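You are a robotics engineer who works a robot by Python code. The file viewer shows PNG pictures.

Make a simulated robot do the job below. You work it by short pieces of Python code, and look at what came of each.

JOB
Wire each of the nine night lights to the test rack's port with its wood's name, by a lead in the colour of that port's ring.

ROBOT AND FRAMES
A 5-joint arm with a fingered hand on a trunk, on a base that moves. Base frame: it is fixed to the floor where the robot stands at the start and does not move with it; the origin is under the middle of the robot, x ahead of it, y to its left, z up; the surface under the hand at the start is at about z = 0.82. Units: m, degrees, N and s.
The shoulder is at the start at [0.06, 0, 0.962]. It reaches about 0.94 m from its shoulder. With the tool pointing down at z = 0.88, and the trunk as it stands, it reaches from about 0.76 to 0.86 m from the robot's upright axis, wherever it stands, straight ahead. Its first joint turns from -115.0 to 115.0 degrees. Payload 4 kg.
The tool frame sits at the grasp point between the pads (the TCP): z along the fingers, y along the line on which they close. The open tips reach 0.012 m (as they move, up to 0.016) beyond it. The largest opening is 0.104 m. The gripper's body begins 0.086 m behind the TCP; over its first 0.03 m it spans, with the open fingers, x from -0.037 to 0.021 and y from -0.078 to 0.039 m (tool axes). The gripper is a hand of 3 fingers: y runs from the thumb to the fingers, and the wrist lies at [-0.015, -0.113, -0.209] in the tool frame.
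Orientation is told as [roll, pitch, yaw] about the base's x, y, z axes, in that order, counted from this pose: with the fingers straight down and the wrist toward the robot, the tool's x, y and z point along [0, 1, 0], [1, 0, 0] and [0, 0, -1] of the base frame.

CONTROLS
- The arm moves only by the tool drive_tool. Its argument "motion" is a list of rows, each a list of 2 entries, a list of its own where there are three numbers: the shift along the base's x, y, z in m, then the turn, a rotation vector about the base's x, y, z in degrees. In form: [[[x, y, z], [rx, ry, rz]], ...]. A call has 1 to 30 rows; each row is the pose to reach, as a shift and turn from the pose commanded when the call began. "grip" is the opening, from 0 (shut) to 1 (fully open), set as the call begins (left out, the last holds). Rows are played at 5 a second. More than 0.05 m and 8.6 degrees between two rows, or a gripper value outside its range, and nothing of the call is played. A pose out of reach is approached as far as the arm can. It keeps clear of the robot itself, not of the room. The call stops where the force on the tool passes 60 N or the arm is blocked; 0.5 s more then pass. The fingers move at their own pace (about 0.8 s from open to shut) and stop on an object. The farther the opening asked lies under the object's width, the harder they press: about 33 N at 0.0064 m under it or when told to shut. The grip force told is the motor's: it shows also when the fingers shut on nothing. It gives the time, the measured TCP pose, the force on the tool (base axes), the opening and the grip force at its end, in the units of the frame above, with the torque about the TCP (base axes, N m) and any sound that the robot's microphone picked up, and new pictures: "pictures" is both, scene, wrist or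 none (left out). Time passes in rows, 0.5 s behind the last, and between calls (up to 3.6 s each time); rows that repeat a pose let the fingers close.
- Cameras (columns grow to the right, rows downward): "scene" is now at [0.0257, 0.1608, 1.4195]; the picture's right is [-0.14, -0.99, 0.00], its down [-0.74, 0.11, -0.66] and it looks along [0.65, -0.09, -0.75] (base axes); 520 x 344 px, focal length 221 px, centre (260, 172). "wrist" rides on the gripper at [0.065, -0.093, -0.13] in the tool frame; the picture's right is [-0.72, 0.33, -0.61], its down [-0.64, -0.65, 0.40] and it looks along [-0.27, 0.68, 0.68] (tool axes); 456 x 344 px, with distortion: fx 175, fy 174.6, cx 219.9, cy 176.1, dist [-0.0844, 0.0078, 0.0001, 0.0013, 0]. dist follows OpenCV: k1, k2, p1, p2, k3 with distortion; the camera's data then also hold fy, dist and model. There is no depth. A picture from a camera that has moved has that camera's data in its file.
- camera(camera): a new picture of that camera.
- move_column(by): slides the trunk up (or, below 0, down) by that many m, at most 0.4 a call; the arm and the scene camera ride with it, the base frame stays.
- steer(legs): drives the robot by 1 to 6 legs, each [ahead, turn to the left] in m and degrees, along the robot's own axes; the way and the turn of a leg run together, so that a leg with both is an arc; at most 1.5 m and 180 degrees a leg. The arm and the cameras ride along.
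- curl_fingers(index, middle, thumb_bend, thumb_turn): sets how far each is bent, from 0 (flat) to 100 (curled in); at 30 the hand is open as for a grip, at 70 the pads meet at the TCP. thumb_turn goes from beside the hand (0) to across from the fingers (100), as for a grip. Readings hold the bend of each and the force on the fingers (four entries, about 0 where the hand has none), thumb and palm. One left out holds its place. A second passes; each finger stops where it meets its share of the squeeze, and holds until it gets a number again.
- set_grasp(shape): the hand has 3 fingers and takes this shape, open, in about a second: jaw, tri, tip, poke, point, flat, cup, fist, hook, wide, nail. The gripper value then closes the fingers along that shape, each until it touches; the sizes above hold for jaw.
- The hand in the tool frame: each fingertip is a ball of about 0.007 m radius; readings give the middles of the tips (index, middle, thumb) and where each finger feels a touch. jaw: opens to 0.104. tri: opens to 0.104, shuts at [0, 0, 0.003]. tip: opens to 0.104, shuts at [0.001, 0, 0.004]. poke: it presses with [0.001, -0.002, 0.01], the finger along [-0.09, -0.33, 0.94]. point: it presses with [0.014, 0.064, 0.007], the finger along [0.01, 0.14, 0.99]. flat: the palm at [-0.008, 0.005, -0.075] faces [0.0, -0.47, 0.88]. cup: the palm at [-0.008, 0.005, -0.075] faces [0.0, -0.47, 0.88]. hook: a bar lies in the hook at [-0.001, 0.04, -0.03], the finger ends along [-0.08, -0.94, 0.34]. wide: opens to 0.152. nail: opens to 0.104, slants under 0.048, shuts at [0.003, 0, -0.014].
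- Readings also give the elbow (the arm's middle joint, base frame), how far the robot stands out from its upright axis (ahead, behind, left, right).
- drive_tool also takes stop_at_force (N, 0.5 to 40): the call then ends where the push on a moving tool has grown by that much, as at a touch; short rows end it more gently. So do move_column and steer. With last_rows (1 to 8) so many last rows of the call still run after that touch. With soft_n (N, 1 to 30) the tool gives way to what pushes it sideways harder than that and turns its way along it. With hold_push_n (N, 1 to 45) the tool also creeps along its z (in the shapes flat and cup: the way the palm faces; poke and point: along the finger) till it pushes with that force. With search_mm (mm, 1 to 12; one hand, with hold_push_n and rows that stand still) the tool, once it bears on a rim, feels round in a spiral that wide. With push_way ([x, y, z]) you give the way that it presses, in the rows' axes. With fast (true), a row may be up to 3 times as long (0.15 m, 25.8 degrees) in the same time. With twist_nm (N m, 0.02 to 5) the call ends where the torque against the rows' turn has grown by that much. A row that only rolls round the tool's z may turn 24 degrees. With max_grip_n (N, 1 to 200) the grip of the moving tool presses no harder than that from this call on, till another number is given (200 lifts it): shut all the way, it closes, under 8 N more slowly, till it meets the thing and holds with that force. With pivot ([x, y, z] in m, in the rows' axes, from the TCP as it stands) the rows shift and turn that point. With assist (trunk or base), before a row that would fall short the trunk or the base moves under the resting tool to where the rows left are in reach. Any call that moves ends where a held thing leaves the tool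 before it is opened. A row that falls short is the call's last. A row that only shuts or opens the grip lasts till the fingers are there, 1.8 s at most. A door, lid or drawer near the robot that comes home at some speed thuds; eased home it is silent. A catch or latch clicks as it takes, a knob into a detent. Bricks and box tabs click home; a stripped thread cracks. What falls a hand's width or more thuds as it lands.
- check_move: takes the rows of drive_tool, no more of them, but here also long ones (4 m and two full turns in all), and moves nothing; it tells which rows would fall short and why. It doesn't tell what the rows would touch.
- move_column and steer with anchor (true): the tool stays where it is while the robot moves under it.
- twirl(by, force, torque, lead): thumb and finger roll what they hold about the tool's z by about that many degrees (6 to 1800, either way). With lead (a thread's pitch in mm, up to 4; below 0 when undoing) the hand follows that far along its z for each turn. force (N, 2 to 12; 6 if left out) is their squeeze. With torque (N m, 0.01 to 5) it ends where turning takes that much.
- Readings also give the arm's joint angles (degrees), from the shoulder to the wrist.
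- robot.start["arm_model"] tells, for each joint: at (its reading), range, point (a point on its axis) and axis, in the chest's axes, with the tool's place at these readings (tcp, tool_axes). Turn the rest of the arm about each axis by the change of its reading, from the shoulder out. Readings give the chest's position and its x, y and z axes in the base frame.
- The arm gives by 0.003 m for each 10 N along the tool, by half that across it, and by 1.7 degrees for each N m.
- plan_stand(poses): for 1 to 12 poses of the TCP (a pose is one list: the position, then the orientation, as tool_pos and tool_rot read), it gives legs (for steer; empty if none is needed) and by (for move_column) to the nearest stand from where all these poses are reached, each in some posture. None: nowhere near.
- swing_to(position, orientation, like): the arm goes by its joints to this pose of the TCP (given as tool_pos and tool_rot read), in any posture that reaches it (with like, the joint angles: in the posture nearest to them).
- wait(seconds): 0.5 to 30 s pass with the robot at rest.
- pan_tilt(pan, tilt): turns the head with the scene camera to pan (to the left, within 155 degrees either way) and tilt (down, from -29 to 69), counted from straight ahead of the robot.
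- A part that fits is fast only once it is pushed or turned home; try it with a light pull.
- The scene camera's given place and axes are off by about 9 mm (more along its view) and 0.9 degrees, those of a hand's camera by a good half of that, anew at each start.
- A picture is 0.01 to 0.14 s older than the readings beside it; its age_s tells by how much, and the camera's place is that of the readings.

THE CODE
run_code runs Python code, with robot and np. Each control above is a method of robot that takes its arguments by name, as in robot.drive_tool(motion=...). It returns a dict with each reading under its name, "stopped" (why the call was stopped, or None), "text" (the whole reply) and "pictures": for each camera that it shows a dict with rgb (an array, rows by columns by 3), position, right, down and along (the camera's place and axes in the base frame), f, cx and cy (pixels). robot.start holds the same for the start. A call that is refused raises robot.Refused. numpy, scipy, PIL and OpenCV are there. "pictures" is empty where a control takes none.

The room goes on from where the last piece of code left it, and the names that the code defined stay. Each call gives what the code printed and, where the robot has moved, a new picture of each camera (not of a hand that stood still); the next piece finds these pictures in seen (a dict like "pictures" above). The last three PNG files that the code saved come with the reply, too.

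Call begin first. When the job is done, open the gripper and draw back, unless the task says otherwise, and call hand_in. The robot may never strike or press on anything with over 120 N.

Request:
begin()

```text
The code runs in /workdir/runs/start0.
t: 0.0
tool_pos: [0.5611, 0.3716, 1.203]
tool_rot: [0.4, -0.1, 34.5]
ft_force: [0.7, -0.4, 0.2]
ft_torque: [0.02, -0.01, 0.01]
width: 0.1036
grip_force: 0.1
shape: jaw
bend: [30.0, 30.0, 30.0, 97.0]
finger forces: [0.0, 0.0, 0.0, 0.0, 0.0, 0.0]
fingertips: [[0.0057, 0.0575, 0.0026], [-0.0106, 0.0588, 0.0039], [0.0003, -0.0594, 0.0017]]
joint angles: [-35.1, 28.9, 0.0, 38.5, 0.0, 75.6, 0.6]
elbow: [0.2208, 0.1134, 1.2419]
trunk travel left (down, up): [-0.475, 0.515]
robot x, y, heading: [0.0024, -0.0041, 0.0]
stands out: [0.635, 0.286, 0.421, 0.326]
chest position: [-0.0007, 0.0007, 0.9629]
chest axes: [[1.0, 0.0, 0.0], [0.0, 1.0, -0.0002], [0.0, 0.0002, 1.0]]
head pan, tilt: [-8.2, 48.8]
at 0 s; pictures: scene, wrist
```

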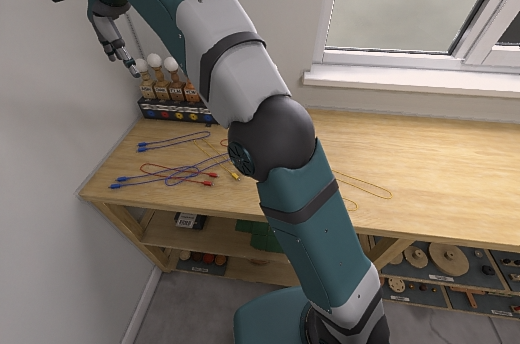

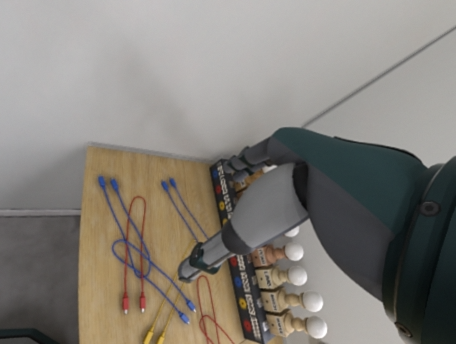

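```python
import time
s=robot.start
for k,v in s.items():
    if k not in('pictures',): print(k, v)
for k,v in s['pictures'].items():
    print(k,{a:(b if a!='rgb' else b.shape) for a,b in v.items()})
from PIL import Image
import cv2
def save(rgb,name,sc=3,box=None):
    im=Image.fromarray(np.asarray(rgb).astype(np.uint8))
    if box: im=im.crop(box)
    im=im.resize((int(im.width*sc),int(im.height*sc)),Image.BICUBIC)
    im.save(name)
save(s['pictures']['scene']['rgb'],'a.png',3)
save(s['pictures']['wrist']['rgb'],'b.png',3)
```

```text
stopped None
text t: 0.0
tool_pos: [0.5611, 0.3716, 1.203]
tool_rot: [0.4, -0.1, 34.5]
ft_force: [0.7, -0.4, 0.2]
ft_torque: [0.02, -0.01, 0.01]
width: 0.1036
grip_force: 0.1
shape: jaw
bend: [30.0, 30.0, 30.0, 97.0]
finger forces: [0.0, 0.0, 0.0, 0.0, 0.0, 0.0]
fingertips: [[0.0057, 0.0575, 0.0026], [-0.0106, 0.0588, 0.0039], [0.0003, -0.0594, 0.0017]]
joint angles: [-35.1, 28.9, 0.0, 38.5, 0.0, 75.6, 0.6]
elbow: [0.2208, 0.1134, 1.2419]
trunk travel left (down, up): [-0.475, 0.515]
robot x, y, heading: [0.0024, -0.0041, 0.0]
stands out: [0.635, 0.286, 0.421, 0.326]
chest position: [-0.0007, 0.0007, 0.9629]
chest axes: [[1.0, 0.0, 0.0], [0.0, 1.0, -0.0002], [0.0, 0.0002, 1.0]]
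head pan, tilt: [-8.2, 48.8]
t 0.0
tool_pos [0.5611, 0.3716, 1.203]
tool_rot [0.4, -0.1, 34.5]
ft_force [0.7, -0.4, 0.2]
ft_torque [0.02, -0.01, 0.01]
width 0.1036
grip_force 0.1
shape jaw
bend [30.0, 30.0, 30.0, 97.0]
finger forces [0.0, 0.0, 0.0, 0.0, 0.0, 0.0]
fingertips [[0.0057, 0.0575, 0.0026], [-0.0106, 0.0588, 0.0039], [0.0003, -0.0594, 0.0017]]
joint angles [-35.1, 28.9, 0.0, 38.5, 0.0, 75.6, 0.6]
elbow [0.2208, 0.1134, 1.2419]
trunk travel left (down, up) [-0.475, 0.515]
robot x, y, heading [0.0024, -0.0041, 0.0]
stands out [0.635, 0.286, 0.421, 0.326]
chest position [-0.0007, 0.0007, 0.9629]
chest axes [[1.0, 0.0, 0.0], [0.0, 1.0, -0.0002], [0.0, 0.0002, 1.0]]
head pan, tilt [-8.2, 48.8]
arm_model {'at': [-35.14, 28.92, 0.0, 38.45, 0.0, 75.63, 0.62], 'range': [[-112.0, 112.0], [-18.0, 155.0], [0.0, 0.0], [2.0, 147.0], [0.0, 0.0], [-115.0, 115.0], [-172.0, 172.0]], 'point': [[0.06, -0.0001, -0.0999], [0.06, -0.0002, 0.0001], [0.1002, 0.0282, 0.0892], [0.2209, 0.1131, 0.2791], [0.2948, 0.1651, 0.3572], [0.4768, 0.2932, 0.4501], [0.5112, 0.3175, 0.3942]], 'axis': [[0.0, 0.0002, -1.0], [-0.5756, 0.8177, 0.0001], [0.0, 0.0, 0.0], [-0.5756, 0.8177, 0.0001], [0.0, 0.0, 0.0], [-0.5756, 0.8177, 0.0001], [0.4921, 0.3466, -0.7986]], 'slides': [False, False, False, False, False, False, False], 'tcp': [0.5608, 0.3713, 0.241], 'tool_axes': [[-0.5685, 0.8227, 0.0067], [0.8227, 0.5685, 0.0001], [-0.0037, 0.0055, -1.0]]}
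scene {'position': array([0.0257, 0.1608, 1.4195]), 'right': array([-1.421e-01, -9.899e-01,  2.000e-04]), 'down': array([-0.745 ,  0.1068, -0.6585]), 'along': array([ 0.6518, -0.0937, -0.7526]), 'f': 221.2, 'cx': 260.0, 'cy': 172.0, 'age_s': 0.025, 'rgb': (344, 520, 3)}
wrist {'position': array([0.4496, 0.3719, 1.3336]), 'right': array([ 0.6776, -0.4097,  0.6108]), 'down': array([-0.1744, -0.8963, -0.4076]), 'along': array([ 0.7144,  0.1697, -0.6788]), 'f': 175.0, 'cx': 219.9, 'cy': 176.1, 'fy': 174.6, 'dist': array([-0.0844,  0.0078,  0.0001,  0.0013,  0.    ]), 'model': 'radial', 'age_s': 0.028, 'rgb': (344, 456, 3)}
at 0 s; pictures: a.png, b.png
```

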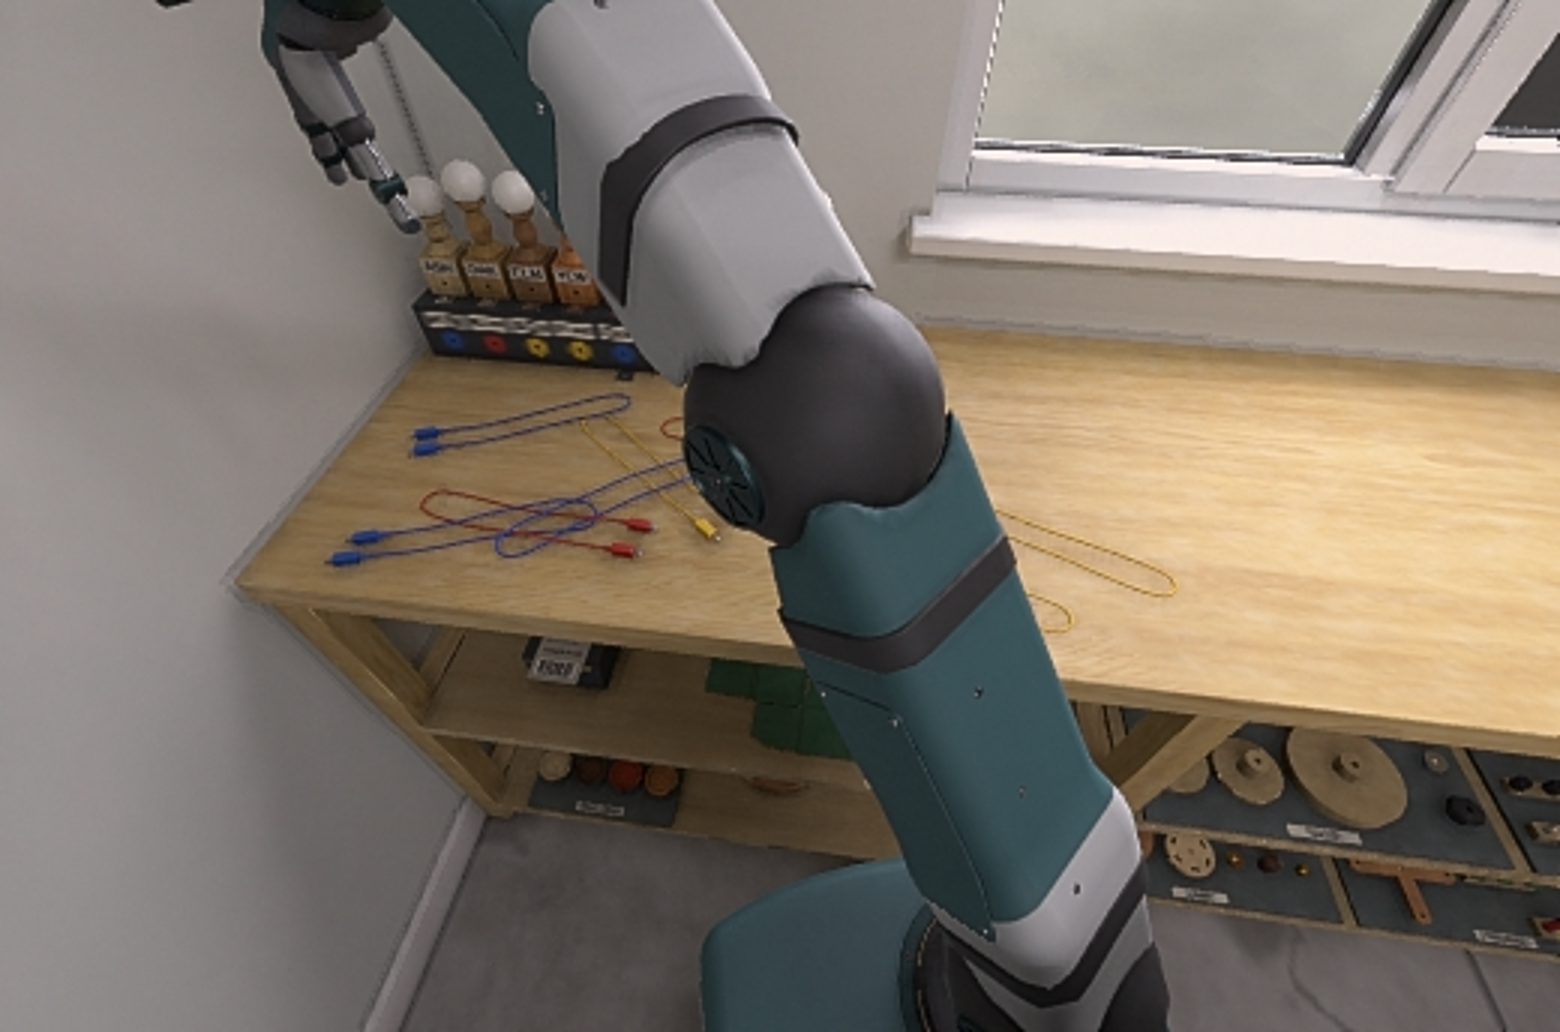

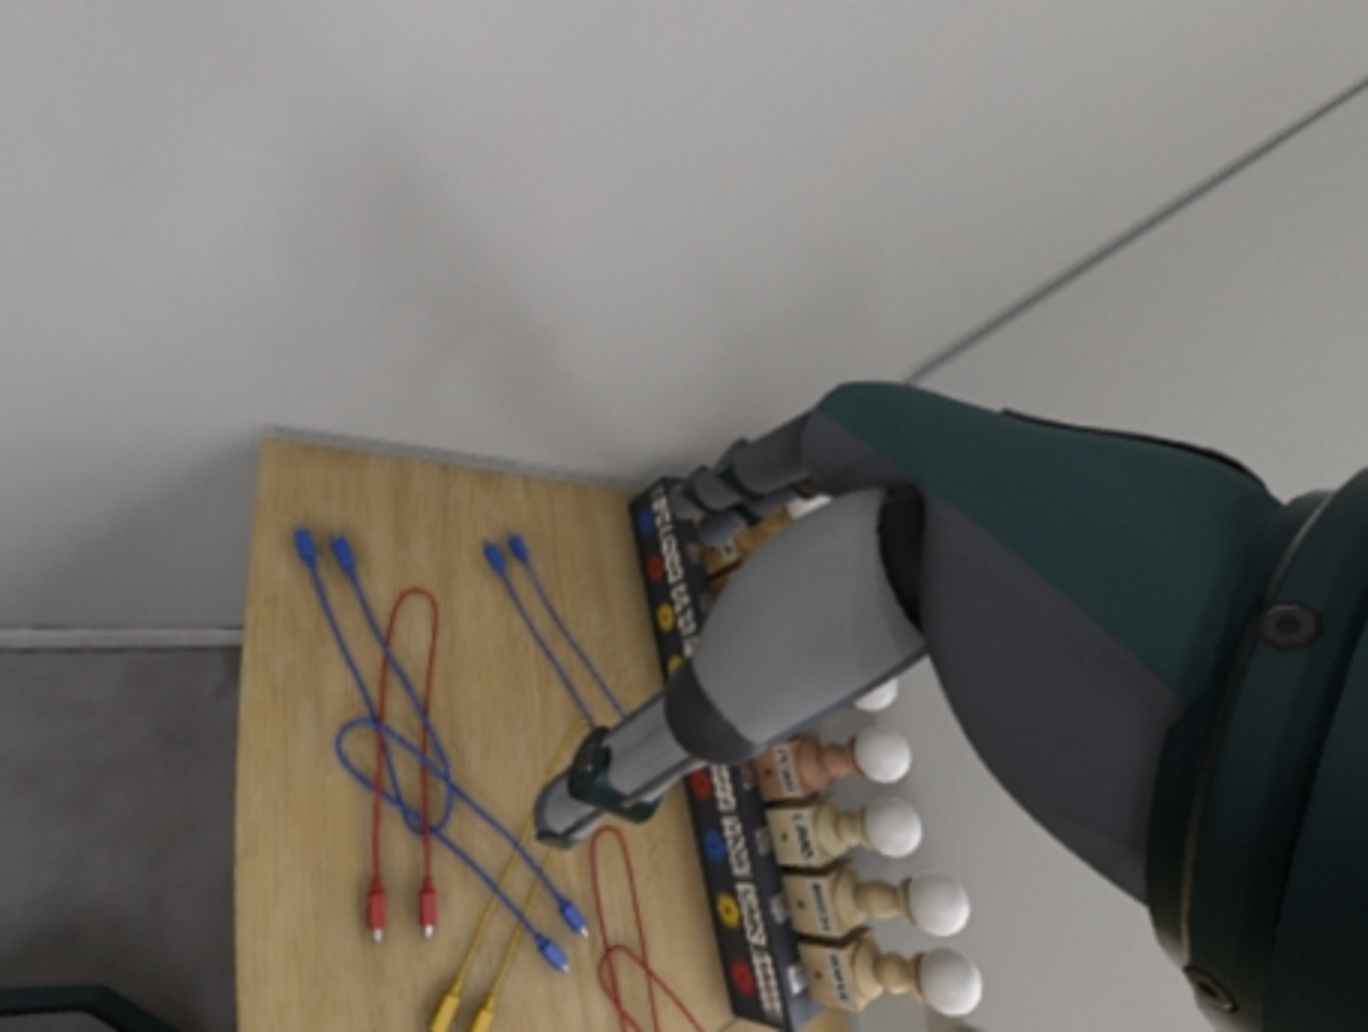

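```python
from scipy.spatial.transform import Rotation as Rot
from scipy.optimize import least_squares
def camR(c):
    R=np.array([c['right'],c['down'],c['along']],float).T
    u,_,vt=np.linalg.svd(R); return u@vt
def ray(c,u,v):
    if 'dist' in c and c['dist'] is not None:
        K=np.array([[c['f'],0,c['cx']],[0,c.get('fy',c['f']),c['cy']],[0,0,1.]])
        p=cv2.undistortPointsIter(np.array([[[u,v]]],float),K,np.array(c['dist'],float),None,None,(cv2.TERM_CRITERIA_COUNT|cv2.TERM_CRITERIA_EPS,50,1e-9))[0,0]
        d=np.array([p[0],p[1],1.])
    else: d=np.array([(u-c['cx'])/c['f'],(v-c['cy'])/c['f'],1.])
    d=camR(c)@d
    return np.array(c['position'],float),d/np.linalg.norm(d)
def onz(c,u,v,z=0.82):
    o,d=ray(c,u,v); return o+d*(z-o[2])/d[2]
def proj(c,P):
    P=np.atleast_2d(P).astype(float)
    q=(P-np.array(c['position']))@camR(c)
    x=q[:,0]/q[:,2];y=q[:,1]/q[:,2]
    if 'dist' in c and c['dist'] is not None:
        k1,k2,p1,p2,k3=c['dist'];r2=x*x+y*y
        f=1+k1*r2+k2*r2**2+k3*r2**3
        x,y=x*f+2*p1*x*y+p2*(r2+2*x*x), y*f+p1*(r2+2*y*y)+2*p2*x*y
    return np.stack([x*c['f']+c['cx'],y*c.get('fy',c['f'])+c['cy']],1)
def tri(obs):
    A=np.zeros((3,3));b=np.zeros(3)
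    for c,u,v in obs:
        o,d=ray(c,u,v);M=np.eye(3)-np.outer(d,d);A+=M;b+=M@o
    P=np.linalg.solve(A,b)
    return P,[np.round(proj(c,P)[0]-[u,v],1) for c,u,v in obs]
np.set_printoptions(precision=4,suppress=True,linewidth=160)
c=s['pictures']['scene'];w=s['pictures']['wrist']
for n,(u,v) in dict(corner=(235/3,585/3),backleft=(425/3,350/3),front_r=(1500/3,735/3),back_r=(1500/3,372/3),plug=(345/3,558/3),rackbot=(640/3,372/3)).items(): print(n,onz(c,u,v))
print(tri([(c,235/3,585/3),(w,268/3,435/3)]))
print(tri([(c,345/3,558/3),(w,305/3,545/3)]))
print(tri([(c,453/3,340/3),(w,647/3,520/3)]))
print(tri([(c,537/3,347/3),(w,665/3,616/3)]))
R0=np.array([[0,1,0],[1,0,0],[0,0,-1.]]).T
def rpy2R(r): return Rot.from_euler('xyz',r,degrees=True).as_matrix()@R0
def R2rpy(R): return Rot.from_matrix(R@R0.T).as_euler('xyz',degrees=True)
print(rpy2R(s['tool_rot']).T)
am=s['arm_model']
T0=np.array(am['tool_axes']).T
print('roll axis in tool',T0.T@np.array(am['axis'][6]),'pt',T0.T@(np.array(am['point'][6])-am['tcp']),'wrist',T0.T@(np.array(am['point'][5])-am['tcp']))
```

```text
corner [0.5301 0.694  0.82  ]
backleft [0.9578 0.5779 0.82  ]
front_r [ 0.1814 -0.5393  0.82  ]
back_r [ 0.6742 -1.0106  0.82  ]
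plug [0.5523 0.5849 0.82  ]
rackbot [0.8549 0.2512 0.82  ]
(array([0.5536, 0.7103, 0.7921]), [array([ 2.6, -0.3]), array([-1.3, -2.1])])
(array([0.5514, 0.5746, 0.8229]), [array([ 2.7, -0.6]), array([-1.9, -2.3])])
(array([0.9315, 0.5129, 0.8548]), [array([ 1.5, -1.1]), array([-1.7, -1.1])])
(array([0.882 , 0.3864, 0.8641]), [array([ 1.1, -1.1]), array([-1.7, -0.8])])
[[-0.5664  0.8241  0.007 ]
 [ 0.8241  0.5664  0.0017]
 [-0.0025  0.0067 -1.    ]]
roll axis in tool [0.     0.6018 0.7987] pt [-0.015  -0.0714 -0.1533] wrist [-0.0151 -0.1135 -0.2092]
at 0 s; pictures: none, as the robot has not moved
```

```python
AX=np.array([0.,0.6018,0.7987]);AX/=np.linalg.norm(AX)
WR=np.array([-0.0151,-0.1135,-0.2092])
J=[0,1,3,5,6]
q0=np.array(am['at'])[J]
PTS=np.array(am['point'])[J];AXS=np.array(am['axis'])[J];AXS/=np.linalg.norm(AXS,axis=1)[:,None]
u_,_,vt_=np.linalg.svd(T0);T0=u_@vt_
def fk_chest(q):
    R=np.eye(3);t=np.zeros(3);pts=[]
    for i in range(5):
        pts.append(R@PTS[i]+t)
        Ri=Rot.from_rotvec(AXS[i]*np.radians(q[i]-q0[i])).as_matrix()
        t=t+R@(PTS[i]-Ri@PTS[i]);R=R@Ri
    return R@np.array(am['tcp'])+t,R@T0,pts
last=s
def chest(r=None):
    r=r or last
    return np.array(r['chest position']),np.array(r['chest axes']).T
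def fk(q,r=None):
    p,R,pts=fk_chest(q);cp,cR=chest(r)
    return cR@p+cp,cR@R,[cR@x+cp for x in pts]
def curq(r=None): return np.array((r or last)['joint angles'])[J]
def cur(r=None):
    r=r or last
    return np.array(r['tool_pos']),rpy2R(r['tool_rot'])
print(fk(q0))
for q in ([-35,15,45,85,0],[50,15,45,85,0],[50,5,60,78,0]):
    p,R,pts=fk(q);print(p,R2rpy(R),pts[2],pts[3])
print(np.linalg.norm(PTS[2]-PTS[1]),np.linalg.norm(PTS[3]-PTS[2]))
```

```text
(array([0.5601, 0.372 , 1.2038]), array([[-0.5685,  0.8227, -0.0037],
       [ 0.8227,  0.5685,  0.0053],
       [ 0.0065, -0.    , -1.    ]]), [array([0.0593, 0.0006, 0.863 ]), array([0.0593, 0.0005, 0.963 ]), array([0.2202, 0.1139, 1.242 ]), array([0.4761, 0.294 , 1.4129]), array([0.5105, 0.3183, 1.357 ])])
[0.4753 0.3103 1.2778] [-0.0008  1.9996 35.0002] [0.1608 0.0717 1.2811] [0.397  0.2371 1.4908]
[ 0.4041 -0.3868  1.2778] [ -0.0008   1.9996 -49.9998] [ 0.1389 -0.0943  1.2811] [ 0.3244 -0.3152  1.4908]
[ 0.3832 -0.3619  1.2724] [ -0.0007  -0.0004 -49.9997] [ 0.1022 -0.0505  1.2978] [ 0.2987 -0.2846  1.4816]
0.34141865795530274 0.35659756028329753
at 0 s; pictures: none, as the robot has not moved
```

```python
def brief(r):
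    print('t',r['t'],'pos',r['tool_pos'],'rot',r['tool_rot'],'F',r['ft_force'],'w',r['width'],'gf',r['grip_force'],'q',np.array(r['joint angles'])[J],'stopped',r['stopped'])
def do(name,quiet=False,**k):
    global last
    r=getattr(robot,name)(**k)
    if 'tool_pos' in r: 
        last=r
        if not quiet: brief(r)
    return r
def q7(q): return [q[0],q[1],0,q[2],0,q[3],q[4]]
def swingq(q):
    p,R,_=fk(q)
    return do('swing_to',position=[float(x) for x in p],orientation=[float(x) for x in R2rpy(R)],like=[float(x) for x in q7(q)])
r=swingq([-30,5,60,78,0])
r=swingq([20,5,60,78,0])
r=swingq([70,5,60,78,0])
r=do('pan_tilt',pan=5,tilt=40)
print(r['text'])
c1=r['pictures']['scene']
save(c1['rgb'],'a.png',3)
```

```text
t 1.4 pos [0.4716, 0.2564, 1.2716] rot [-0.1, -0.2, 30.3] F [-0.2, -0.5, -0.5] w 0.1036 gf 0.2 q [-30.1   4.8  60.1  78.   -0.2] stopped None
t 3.7 pos [0.522, -0.1508, 1.2722] rot [0.0, -0.1, -19.9] F [0.4, 0.0, 0.8] w 0.1039 gf 0.1 q [19.9  4.8 60.1 78.   0. ] stopped None
t 5.8 pos [0.2412, -0.4506, 1.2714] rot [0.0, -0.1, -70.0] F [-0.3, -0.3, -0.3] w 0.1039 gf 0.1 q [69.9  4.9 60.1 78.   0. ] stopped None
t 7.0 pos [0.2404, -0.4508, 1.2719] rot [-0.1, -0.1, -70.0] F [-0.4, -0.3, 0.3] w 0.1039 gf 0.0 q [70.1  5.  59.8 78.1 -0.2] stopped None
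t: 7.0
tool_pos: [0.2404, -0.4508, 1.2719]
tool_rot: [-0.1, -0.1, -70.0]
ft_force: [-0.4, -0.3, 0.3]
ft_torque: [0.01, 0.0, 0.0]
width: 0.1039
grip_force: 0.0
shape: jaw
bend: [30.0, 30.0, 30.0, 97.0]
finger forces: [0.0, 0.0, 0.0, 0.0, 0.0, 0.1]
fingertips: [[0.0057, 0.0575, 0.0026], [-0.0106, 0.0588, 0.0039], [0.0003, -0.0594, 0.0017]]
joint angles: [70.1, 5.0, 0.0, 59.8, 0.0, 78.1, -0.2]
elbow: [0.0825, -0.066, 1.2942]
trunk travel left (down, up): [-0.475, 0.515]
robot x, y, heading: [0.0024, -0.0041, 0.0]
stands out: [0.286, 0.286, 0.326, 0.529]
chest position: [-0.0007, 0.0005, 0.9629]
chest axes: [[1.0, 0.0, 0.0], [0.0, 1.0, 0.0], [0.0, 0.0, 1.0]]
head pan, tilt: [5.0, 39.9]
at 7 s; pictures: scene, wrist, a.png
```

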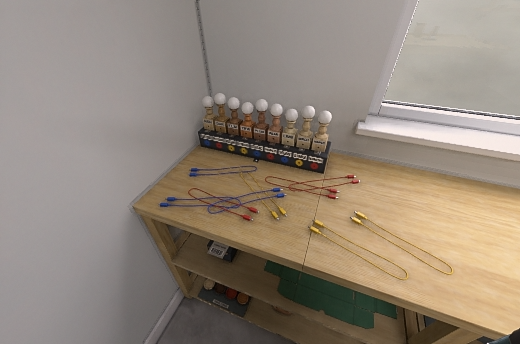

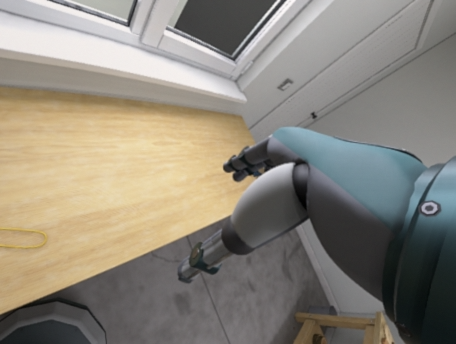

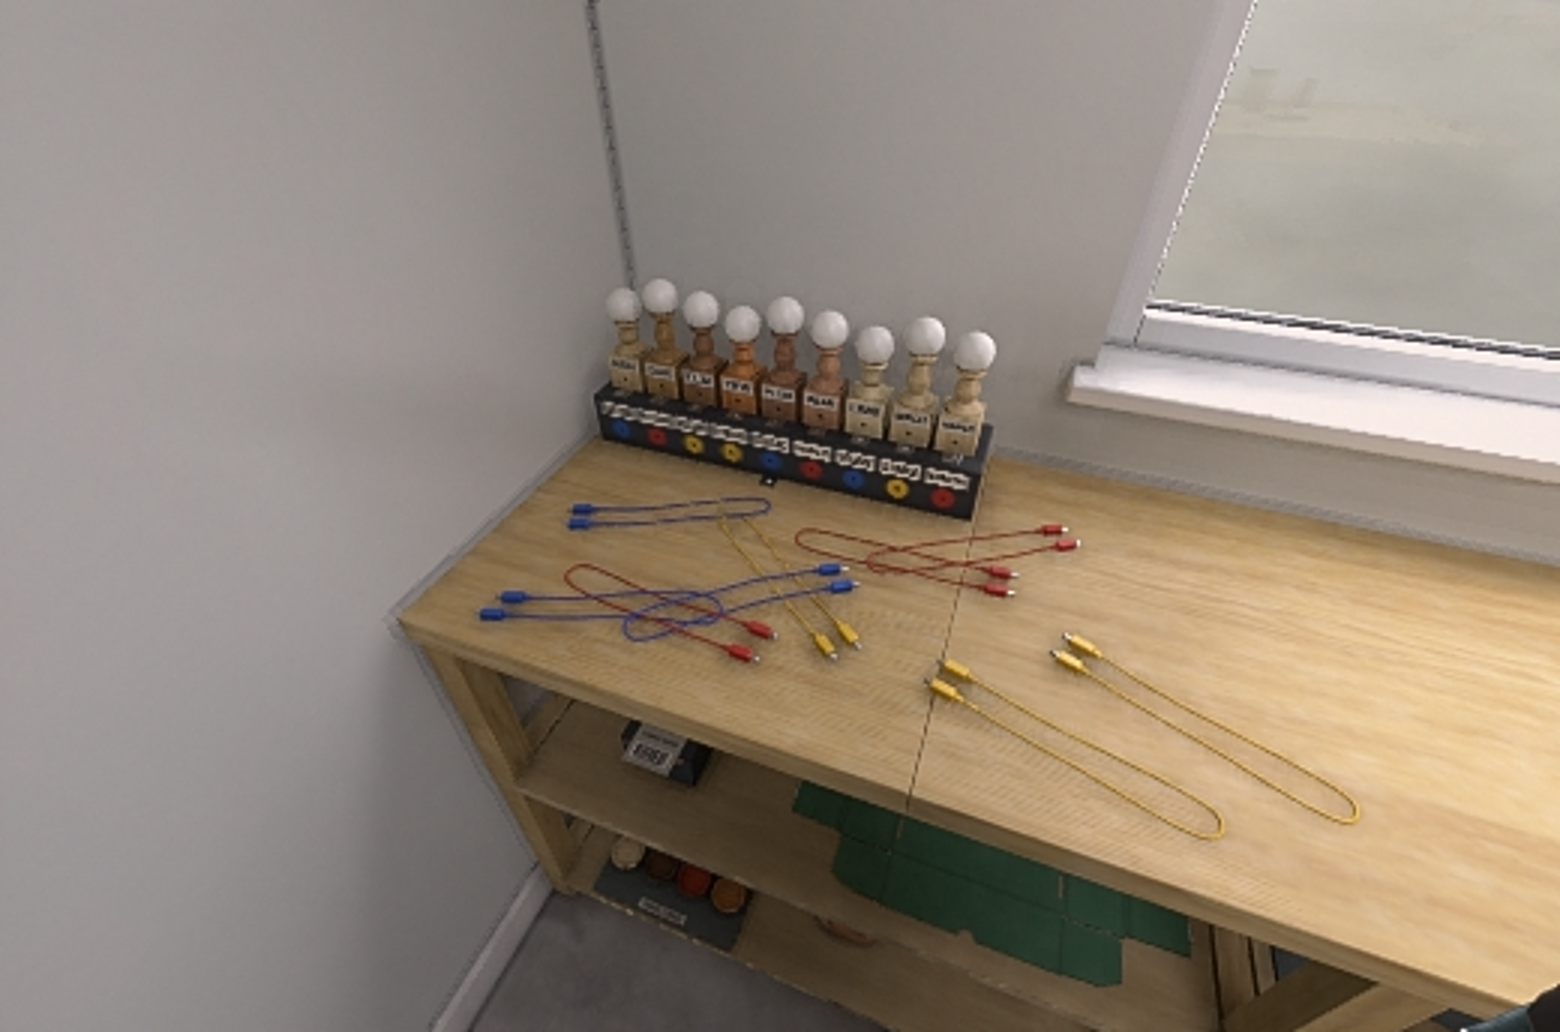

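```python
save(c1['rgb'],'a.png',9,(190,85,345,180))
save(c1['rgb'],'b.png',6,(150,155,380,250))
for n,(u,v) in dict(corner=(397,622),backleft=(600,437),front_r=(1400,985),back_r=(1500,572),rackL=(603,440),rackR=(972,518),seamF=(912,795)).items(): print(n,onz(c1,u/3,v/3))
plugs=dict(b1a=(581,510),b1b=(579,524),b2a=(512,597),b2b=(491,614),b3a=(830,570),b3b=(843,587),r1a=(762,630),r1b=(741,654),y1a=(848,634),y1b=(825,646),r2a=(1052,530),r2b=(1066,545),r3a=(1000,572),r3b=(996,591),y2a=(956,671),y2b=(946,692),y3a=(1083,648),y3b=(1071,662))
for n,(u,v) in plugs.items(): print(n,onz(c1,u/3,v/3,0.826))
for (a,b) in [((621,428),(647,520)),((657,436),(656,568)),((694,444),(665,616)),((811,468),(700,787)),((854,479),(714,845)),((897,488),(728,912)),((943,497),(742,981)),((975,351),(948,982)),((925,336),(938,905)),((875,343),(892,826)),((956,441),(818,974)),((910,432),(801,905))]:
    print(tri([(c1,a[0]/3,a[1]/3),(w,b[0]/3,b[1]/3)]))
```

```text
corner [0.5256 0.6888 0.82  ]
backleft [0.9444 0.5636 0.82  ]
front_r [ 0.2381 -0.2873  0.82  ]
back_r [ 0.7326 -0.704   0.82  ]
rackL [0.936 0.556 0.82 ]
rackR [ 0.7841 -0.0304  0.82  ]
seamF [0.3605 0.0824 0.82  ]
b1a [0.7462 0.531  0.826 ]
b1b [0.7156 0.524  0.826 ]
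b2a [0.5722 0.5627 0.826 ]
b2b [0.5428 0.577  0.826 ]
b3a [0.6543 0.1697 0.826 ]
b3b [0.6251 0.1525 0.826 ]
r1a [0.5463 0.247  0.826 ]
r1b [0.509  0.2671 0.826 ]
y1a [0.5491 0.1455 0.826 ]
y1b [0.5289 0.1719 0.826 ]
r2a [ 0.7601 -0.1357  0.826 ]
r2b [ 0.7301 -0.1476  0.826 ]
r3a [ 0.6697 -0.0498  0.826 ]
r3b [ 0.6348 -0.0392  0.826 ]
y2a [0.5063 0.0251 0.826 ]
y2b [0.4773 0.0391 0.826 ]
y3a [ 0.5517 -0.1245  0.826 ]
y3b [ 0.5301 -0.1058  0.826 ]
(array([0.9399, 0.5149, 0.8473]), [array([ 1.4, -0.7]), array([-1.6, -1.1])])
(array([0.9091, 0.4474, 0.8561]), [array([ 1.3, -0.8]), array([-1.7, -0.9])])
(array([0.8903, 0.3859, 0.8563]), [array([ 1. , -0.7]), array([-1.4, -0.7])])
(array([0.8214, 0.2015, 0.8707]), [array([ 0.6, -0.7]), array([-1.2, -0.4])])
(array([0.8159, 0.1386, 0.859 ]), [array([ 0.6, -0.7]), array([-1.2, -0.4])])
(array([0.793 , 0.0786, 0.864 ]), [array([ 0.6, -0.7]), array([-1.2, -0.4])])
(array([0.773 , 0.0176, 0.8665]), [array([ 0.4, -0.5]), array([-0.8, -0.3])])
(array([0.8273, 0.0033, 1.0569]), [array([ 0.1, -0.1]), array([-0.2, -0. ])])
(array([0.8403, 0.0659, 1.0698]), [array([ 0.2, -0.4]), array([-0.7, -0. ])])
(array([0.8602, 0.1266, 1.0481]), [array([ 0.2, -0.3]), array([-0.6, -0. ])])
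(array([0.8087, 0.0079, 0.9349]), [array([ 0.2, -0.3]), array([-0.6, -0.1])])
(array([0.8253, 0.0686, 0.9356]), [array([ 0.3, -0.4]), array([-0.7, -0.1])])
at 7 s; pictures: a.png, b.png
```

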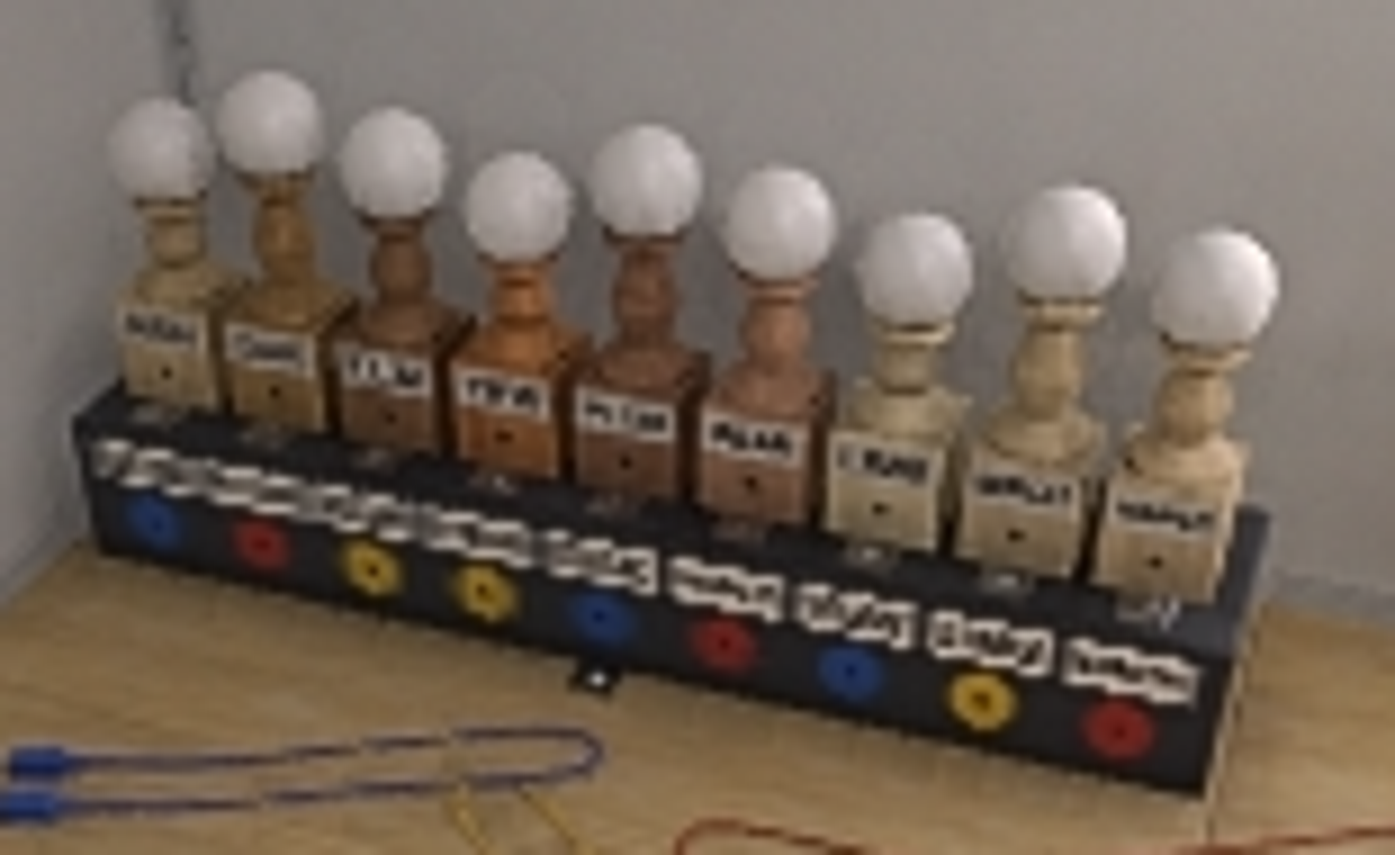

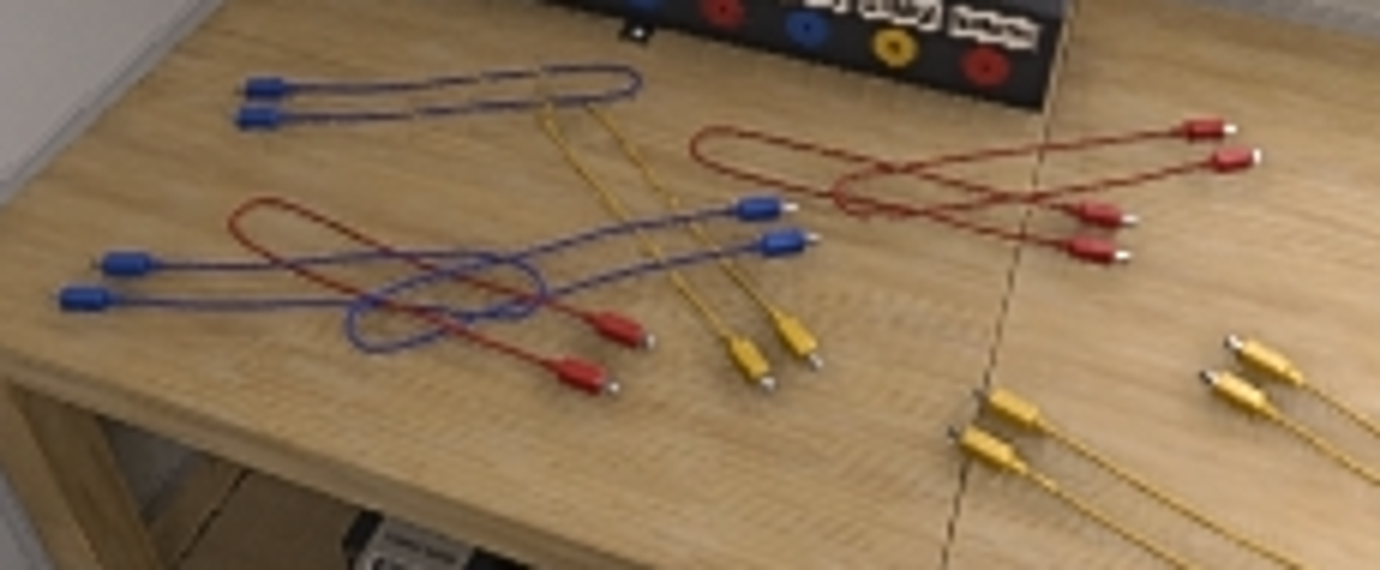

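```python
TH=np.radians(-15.2)
RB=Rot.from_euler('z',TH).as_matrix()   # bench -> base
def toB(p): return np.asarray(p)@RB
def frB(p): return np.asarray(p)@RB.T
for n,(u,v) in dict(corner=(397,622),front_r=(1400,985),back_r=(1500,572),back_r2=(1010,462),rackL=(603,440),rackR=(972,518),wallL=(590,445)).items(): print(n,toB(onz(c1,u/3,v/3)))
# wrist camera in tool frame
p0,Rs=cur(s)
CAMP=Rs.T@(w['position']-p0); CAMR=Rs.T@camR(w)
print(CAMP,CAMR.T)
w2=seen['wrist'];p1,R1=cur(last)
print(R1.T@(w2['position']-p1),(R1.T@camR(w2)).T)
print(seen['wrist'].keys())
QLO=np.array([-110,-16,4,-113,-170.]);QHI=np.array([110,153,145,113,170.])
def hand_spheres(openw=0.104):
    h=openw/2+0.007
    S=[(0.006,h,0.003,0.008),(-0.011,h,0.003,0.008),(0,-h,0.003,0.008),
       (0.01,max(h,0.03),-0.03,0.012),(-0.014,max(h,0.03),-0.03,0.012),(0,-max(h,0.03),-0.03,0.014),
       (0.012,max(h*.8,0.03),-0.06,0.014),(-0.016,max(h*.8,0.03),-0.06,0.014),(0,-0.05,-0.065,0.02),
       (-0.008,0.01,-0.095,0.032),(-0.008,-0.045,-0.105,0.034),(-0.015,-0.0714,-0.1533,0.045),(-0.015,-0.113,-0.209,0.055),(0.065,-0.093,-0.13,0.03)]
    return np.array(S)
def boxd(P,lo,hi):
    d=np.maximum(np.array(lo)-P,P-np.array(hi))
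    return np.linalg.norm(np.maximum(d,0),axis=1)+np.minimum(d.max(1),0)
ENV=dict(table=([0.32,-2,0.0],[1.0,0.81,0.82]),left=([-2,0.80,0],[2,2,3]),back=([0.885,-3,0],[2,2,3]),
         rack=([0.755,0.17,0.82],[0.9,0.79,0.91]),lamps=([0.78,0.19,0.9],[0.9,0.78,1.10]),sill=([0.82,-2,0.90],[1,0.10,1.0]))
def clearance(q,openw=0.104,r=None,skip=()):
    p,R,pts=fk(q,r);S=hand_spheres(openw)
    P=S[:,:3]@R.T+p;rad=S[:,3]
    fa=np.array([pts[2]+(pts[3]-pts[2])*t for t in (0,.25,.5,.75)]+[pts[1]+(pts[2]-pts[1])*t for t in (.3,.6)])
    P=np.vstack([P,fa]);rad=np.r_[rad,[0.07,0.06,0.055,0.05,0.07,0.07]]
    P=toB(P)
    return {k:float((boxd(P,*v)-rad).min()) for k,v in ENV.items() if k not in skip}
def camof(q,r=None):
    p,R,_=fk(q,r);return p+R@CAMP,R@CAMR
def plan_look(target,campos,uv=(140,170),qinit=None,margin=0.04,openw=0.104,roll=None):
    dcam=np.array([(uv[0]-220)/175,(uv[1]-176)/175,1]);dcam/=np.linalg.norm(dcam)
    def res(q):
        cp,cR=camof(q);d=target-cp;d/=np.linalg.norm(d)
        cl=np.array(list(clearance(q,openw).values()))
        return np.r_[(cp-campos)*5,(cR@dcam-d)*1.5,np.minimum(cl-margin,0)*50,0 if roll is None else (q[4]-roll)*0.01]
    best=None
    for qi in ([qinit] if qinit is not None else [[-15,50,70,20,a] for a in (-120,-60,0,60,120)]):
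        o=least_squares(res,np.clip(qi,QLO+.1,QHI-.1),bounds=(QLO,QHI))
        if best is None or o.cost<best.cost: best=o
    return best.x,best.cost
q,cst=plan_look(frB([0.755,0.29,0.90]),frB([0.55,0.22,0.99]))
print(q,cst,clearance(q),toB(camof(q)[0]),toB(fk(q)[0]))
```

```text
corner [0.3266 0.8025 0.82  ]
front_r [ 0.3051 -0.2148  0.82  ]
back_r [ 0.8915 -0.4872  0.82  ]
back_r2 [0.9264 0.1383 0.82  ]
rackL [0.7575 0.7819 0.82  ]
rackR [0.7647 0.1763 0.82  ]
wallL [0.7371 0.7941 0.82  ]
[ 0.0643 -0.0915 -0.1303] [[-0.7171  0.3275 -0.6152]
 [-0.6427 -0.6521  0.402 ]
 [-0.2696  0.6837  0.6781]]
[ 0.0654 -0.0942 -0.1313] [[-0.7177  0.3276 -0.6145]
 [-0.6426 -0.6515  0.4032]
 [-0.2682  0.6843  0.6781]]
dict_keys(['position', 'right', 'down', 'along', 'f', 'cx', 'cy', 'fy', 'dist', 'model', 'age_s', 'rgb'])
[-10.9029  23.9285 100.518  -15.6148 -92.7376] 4.9255168710330116e-24 {'table': 0.1396249344736378, 'left': 0.429189940145761, 'back': 0.15743849405718313, 'rack': 0.072405089276081, 'lamps': 0.052438494057183156, 'sill': 0.17451946926135745} [0.55 0.22 0.99] [0.7049 0.2934 0.9997]
at 7 s; pictures: none, as the robot has not moved
```

```python
def path_clear(qa,qb,openw=0.104,n=20,skip=()):
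    m={}
    for t in np.linspace(0,1,n):
        for k,v in clearance(np.array(qa)*(1-t)+np.array(qb)*t,openw,skip=skip).items(): m[k]=min(m.get(k,9),v)
    return {k:round(v,3) for k,v in m.items()}
def goq(q,minc=0.02,openw=0.104):
    pc=path_clear(curq(),q,openw)
    if min(pc.values())<minc: raise Exception('too close %s'%pc)
    return swingq(q)
LOG=[]
def snap(cam='wrist',tag=''):
    r=robot.camera(camera=cam)
    c=r['pictures'][cam]
    c=dict(c);c['tag']=tag;c['state']=r if 'tool_pos' in r else last
    LOG.append(c);return c
goq([20,5,80,50,-45])
goq([-10.9,5,100,10,-92.7])
goq(q)
a=snap();print(len(LOG)-1,a['state']['text'])
save(a['rgb'],'a.png',3)
```

```text
t 9.2 pos [0.5775, -0.2047, 1.1736] rot [-30.0, 1.3, 14.2] F [-0.2, 0.0, 0.2] w 0.1039 gf 0.1 q [ 20.1   4.8  80.2  49.9 -44.8] stopped None
t 10.9 pos [0.6819, 0.0827, 1.1306] rot [-70.9, 16.8, 67.3] F [0.0, -0.1, -0.2] w 0.104 gf 0.1 q [-10.9   4.9  99.9  10.3 -92.8] stopped None
t 12.2 pos [0.7572, 0.098, 0.9993] rot [-76.3, 13.4, 66.0] F [-0.4, -0.2, 0.2] w 0.104 gf 0.1 q [-10.9  23.7 100.5 -15.4 -92.8] stopped None
0 t: 12.2
tool_pos: [0.7572, 0.098, 0.9993]
tool_rot: [-76.3, 13.4, 66.0]
ft_force: [-0.4, -0.2, 0.2]
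ft_torque: [0.01, 0.0, 0.01]
width: 0.104
grip_force: 0.1
shape: jaw
bend: [30.0, 30.0, 30.0, 97.0]
finger forces: [0.1, 0.1, 0.0, 0.0, 0.0, 0.1]
fingertips: [[0.0057, 0.0575, 0.0026], [-0.0106, 0.0588, 0.0039], [0.0003, -0.0594, 0.0017]]
joint angles: [-10.9, 23.7, 0.0, 100.5, 0.0, -15.4, -92.8]
elbow: [0.2305, 0.031, 1.2583]
trunk travel left (down, up): [-0.475, 0.515]
robot x, y, heading: [0.0024, -0.0041, 0.0]
stands out: [0.799, 0.286, 0.326, 0.326]
chest position: [-0.0008, 0.0006, 0.963]
chest axes: [[1.0, 0.0, 0.0001], [0.0, 1.0, -0.0001], [-0.0001, 0.0001, 1.0]]
head pan, tilt: [5.0, 39.9]
at 12 s; pictures: scene, wrist, a.png
```

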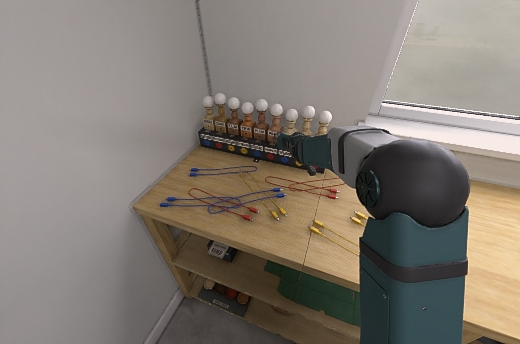

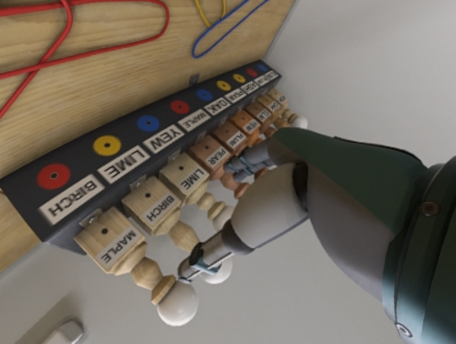

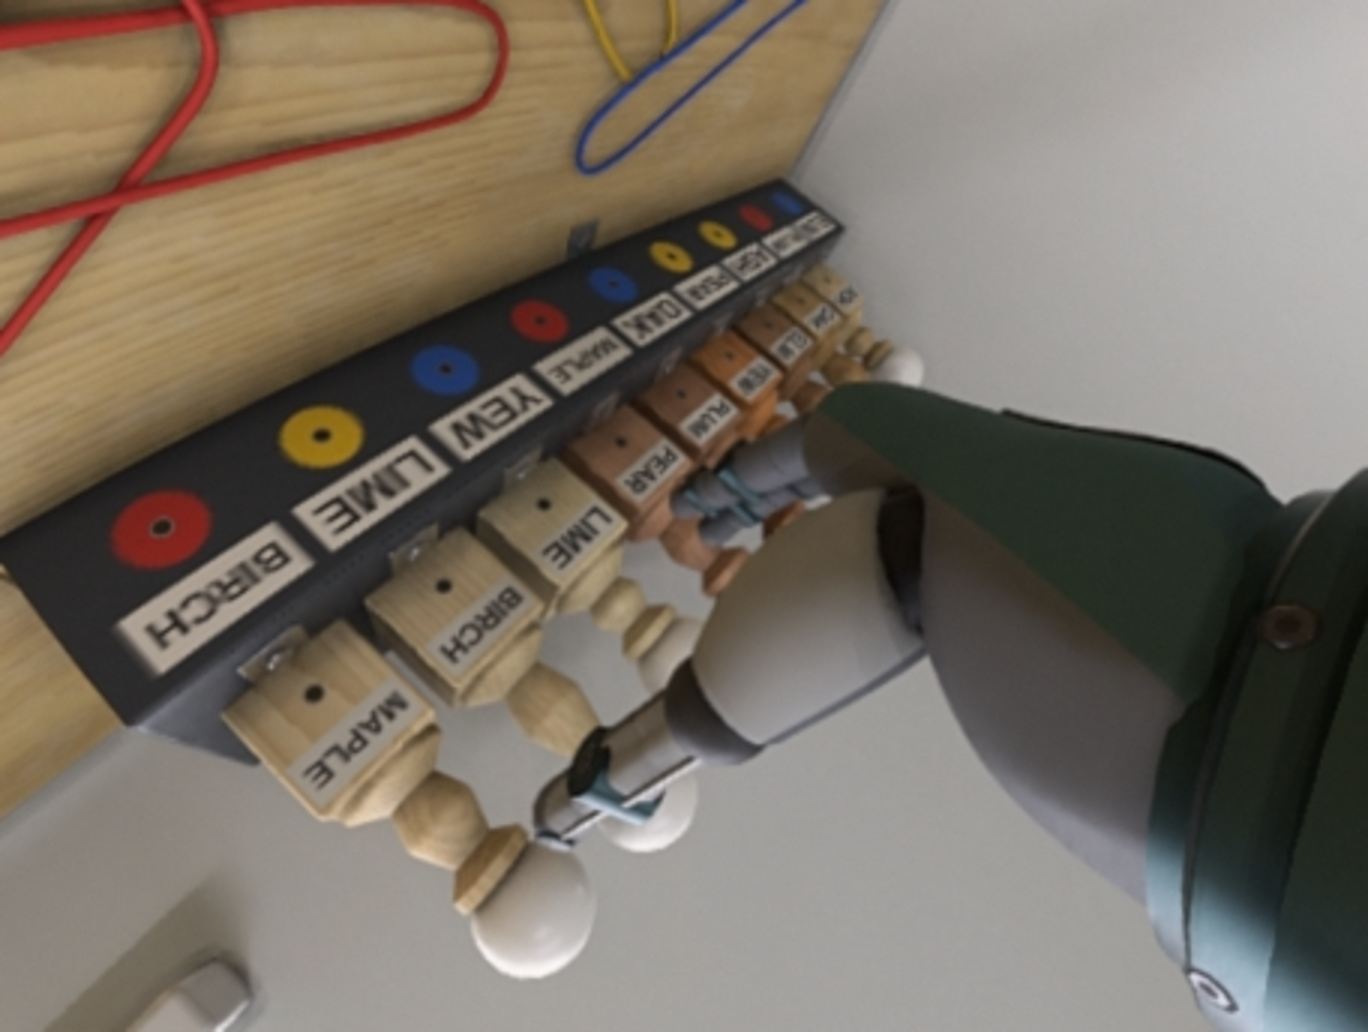

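```python
def rectify(c,o,ex,ey,wx,wy,res=0.0005):
    # o: top-left in base frame; ex right, ey down
    xs=np.arange(0,wx,res);ys=np.arange(0,wy,res)
    X,Y=np.meshgrid(xs,ys)
    P=o+X[...,None]*ex+Y[...,None]*ey
    P=P.reshape(-1,3)
    q=(P-np.array(c['position']))@camR(c)
    uv=proj(c,P)
    bad=(q[:,2]<0.01)|(np.hypot(q[:,0],q[:,1])>2.4*q[:,2])
    uv[bad]=-10
    uv=uv.reshape(len(ys),len(xs),2).astype(np.float32)
    return cv2.remap(np.asarray(c['rgb']),uv[...,0],uv[...,1],cv2.INTER_CUBIC)
def grid(img,vx0,vy0,res,step,sx=-1,sy=-1,col=(255,255,255)):
    img=img.copy();H,W=img.shape[:2]
    for k in range(int(np.floor(min(vx0,vx0+sx*W*res)/step)),int(np.ceil(max(vx0,vx0+sx*W*res)/step))+1):
        u=int(round((k*step-vx0)/res*sx))
        if 0<=u<W:
            cv2.line(img,(u,0),(u,8),col,1);cv2.putText(img,'%d'%round(k*step*1000),(u+2,20),0,0.42,col,1,cv2.LINE_AA)
            for j in range(int(np.floor(min(vy0,vy0+sy*H*res)/step)),int(np.ceil(max(vy0,vy0+sy*H*res)/step))+1):
                v=int(round((j*step-vy0)/res*sy))
                if 0<=v<H: cv2.circle(img,(u,v),1,col,-1)
    for j in range(int(np.floor(min(vy0,vy0+sy*H*res)/step)),int(np.ceil(max(vy0,vy0+sy*H*res)/step))+1):
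        v=int(round((j*step-vy0)/res*sy))
        if 0<=v<H: cv2.line(img,(0,v),(8,v),col,1);cv2.putText(img,'%d'%round(j*step*1000),(10,v+4),0,0.42,col,1,cv2.LINE_AA)
    return img
def topview(c,X0,X1,Y0,Y1,z=0.826,res=0.0005,step=0.05):
    img=rectify(c,frB([X1,Y1,z]),frB([0,-1,0]),frB([-1,0,0]),Y1-Y0,X1-X0,res)
    return grid(img,Y1,X1,res,step) if step else img
def frontview(c,X,Y0,Y1,Z0,Z1,res=0.0005,step=0.05):
    img=rectify(c,frB([X,Y1,Z1]),frB([0,-1,0]),np.array([0,0,-1.]),Y1-Y0,Z1-Z0,res)
    return grid(img,Y1,Z1,res,step,col=(0,255,0)) if step else img
def sv(img,name): Image.fromarray(img).save(name)
sv(frontview(a,0.758,0.15,0.82,0.80,1.0),'a.png')
tg=np.array([0.492,0.032,0.826])
q,cst=plan_look(tg,tg+np.array([-0.02,0,0.13]),uv=(100,130),qinit=[0,30,100,20,0],margin=0.03)
print(q,cst,clearance(q),toB(camof(q)[0]),toB(fk(q)[0]),path_clear(curq(),q))
```

```text
[ -4.2605  13.4264 117.0757  11.1931 -71.8286] 0.012254082359890455 {'table': 0.029782135137919392, 'left': 0.5501747167916858, 'back': 0.2787572759532202, 'rack': 0.1487572759532202, 'lamps': 0.17658832906904015, 'sill': 0.24562531307376356} [0.4257 0.1425 0.9703] [0.5711 0.1672 0.8823] {'table': 0.03, 'left': 0.429, 'back': 0.158, 'rack': 0.066, 'lamps': 0.053, 'sill': 0.171}
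at 12 s; pictures: a.png
```

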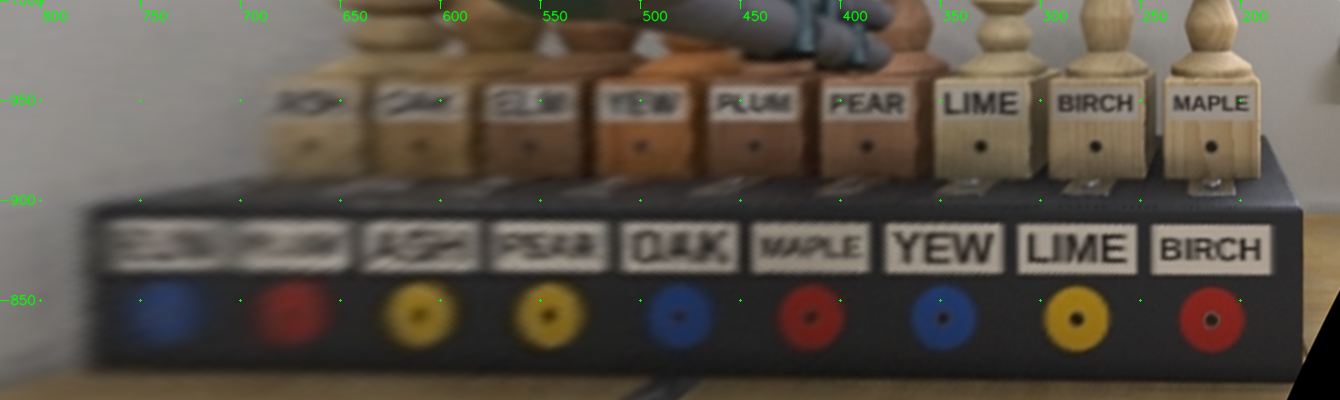

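```python
goq([-8,12,108,5,-80]);goq(q)
b=snap();print(len(LOG)-1)
save(b['rgb'],'a.png',3)
sv(topview(b,0.38,0.58,0.04,0.26,res=0.00025,step=0.02),'b.png')
```

```text
t 13.5 pos [0.6719, 0.055, 0.9906] rot [-56.2, 13.2, 62.0] F [-0.4, 0.3, 0.0] w 0.104 gf 0.2 q [ -8.1  11.7 108.3   4.7 -79.9] stopped None
t 14.4 pos [0.5938, 0.0117, 0.8828] rot [-38.8, 18.3, 57.5] F [-0.2, -0.3, -0.8] w 0.104 gf 0.0 q [ -4.3  13.1 117.6  10.6 -71.8] stopped None
1
at 14 s; pictures: scene, wrist, a.png, b.png
```

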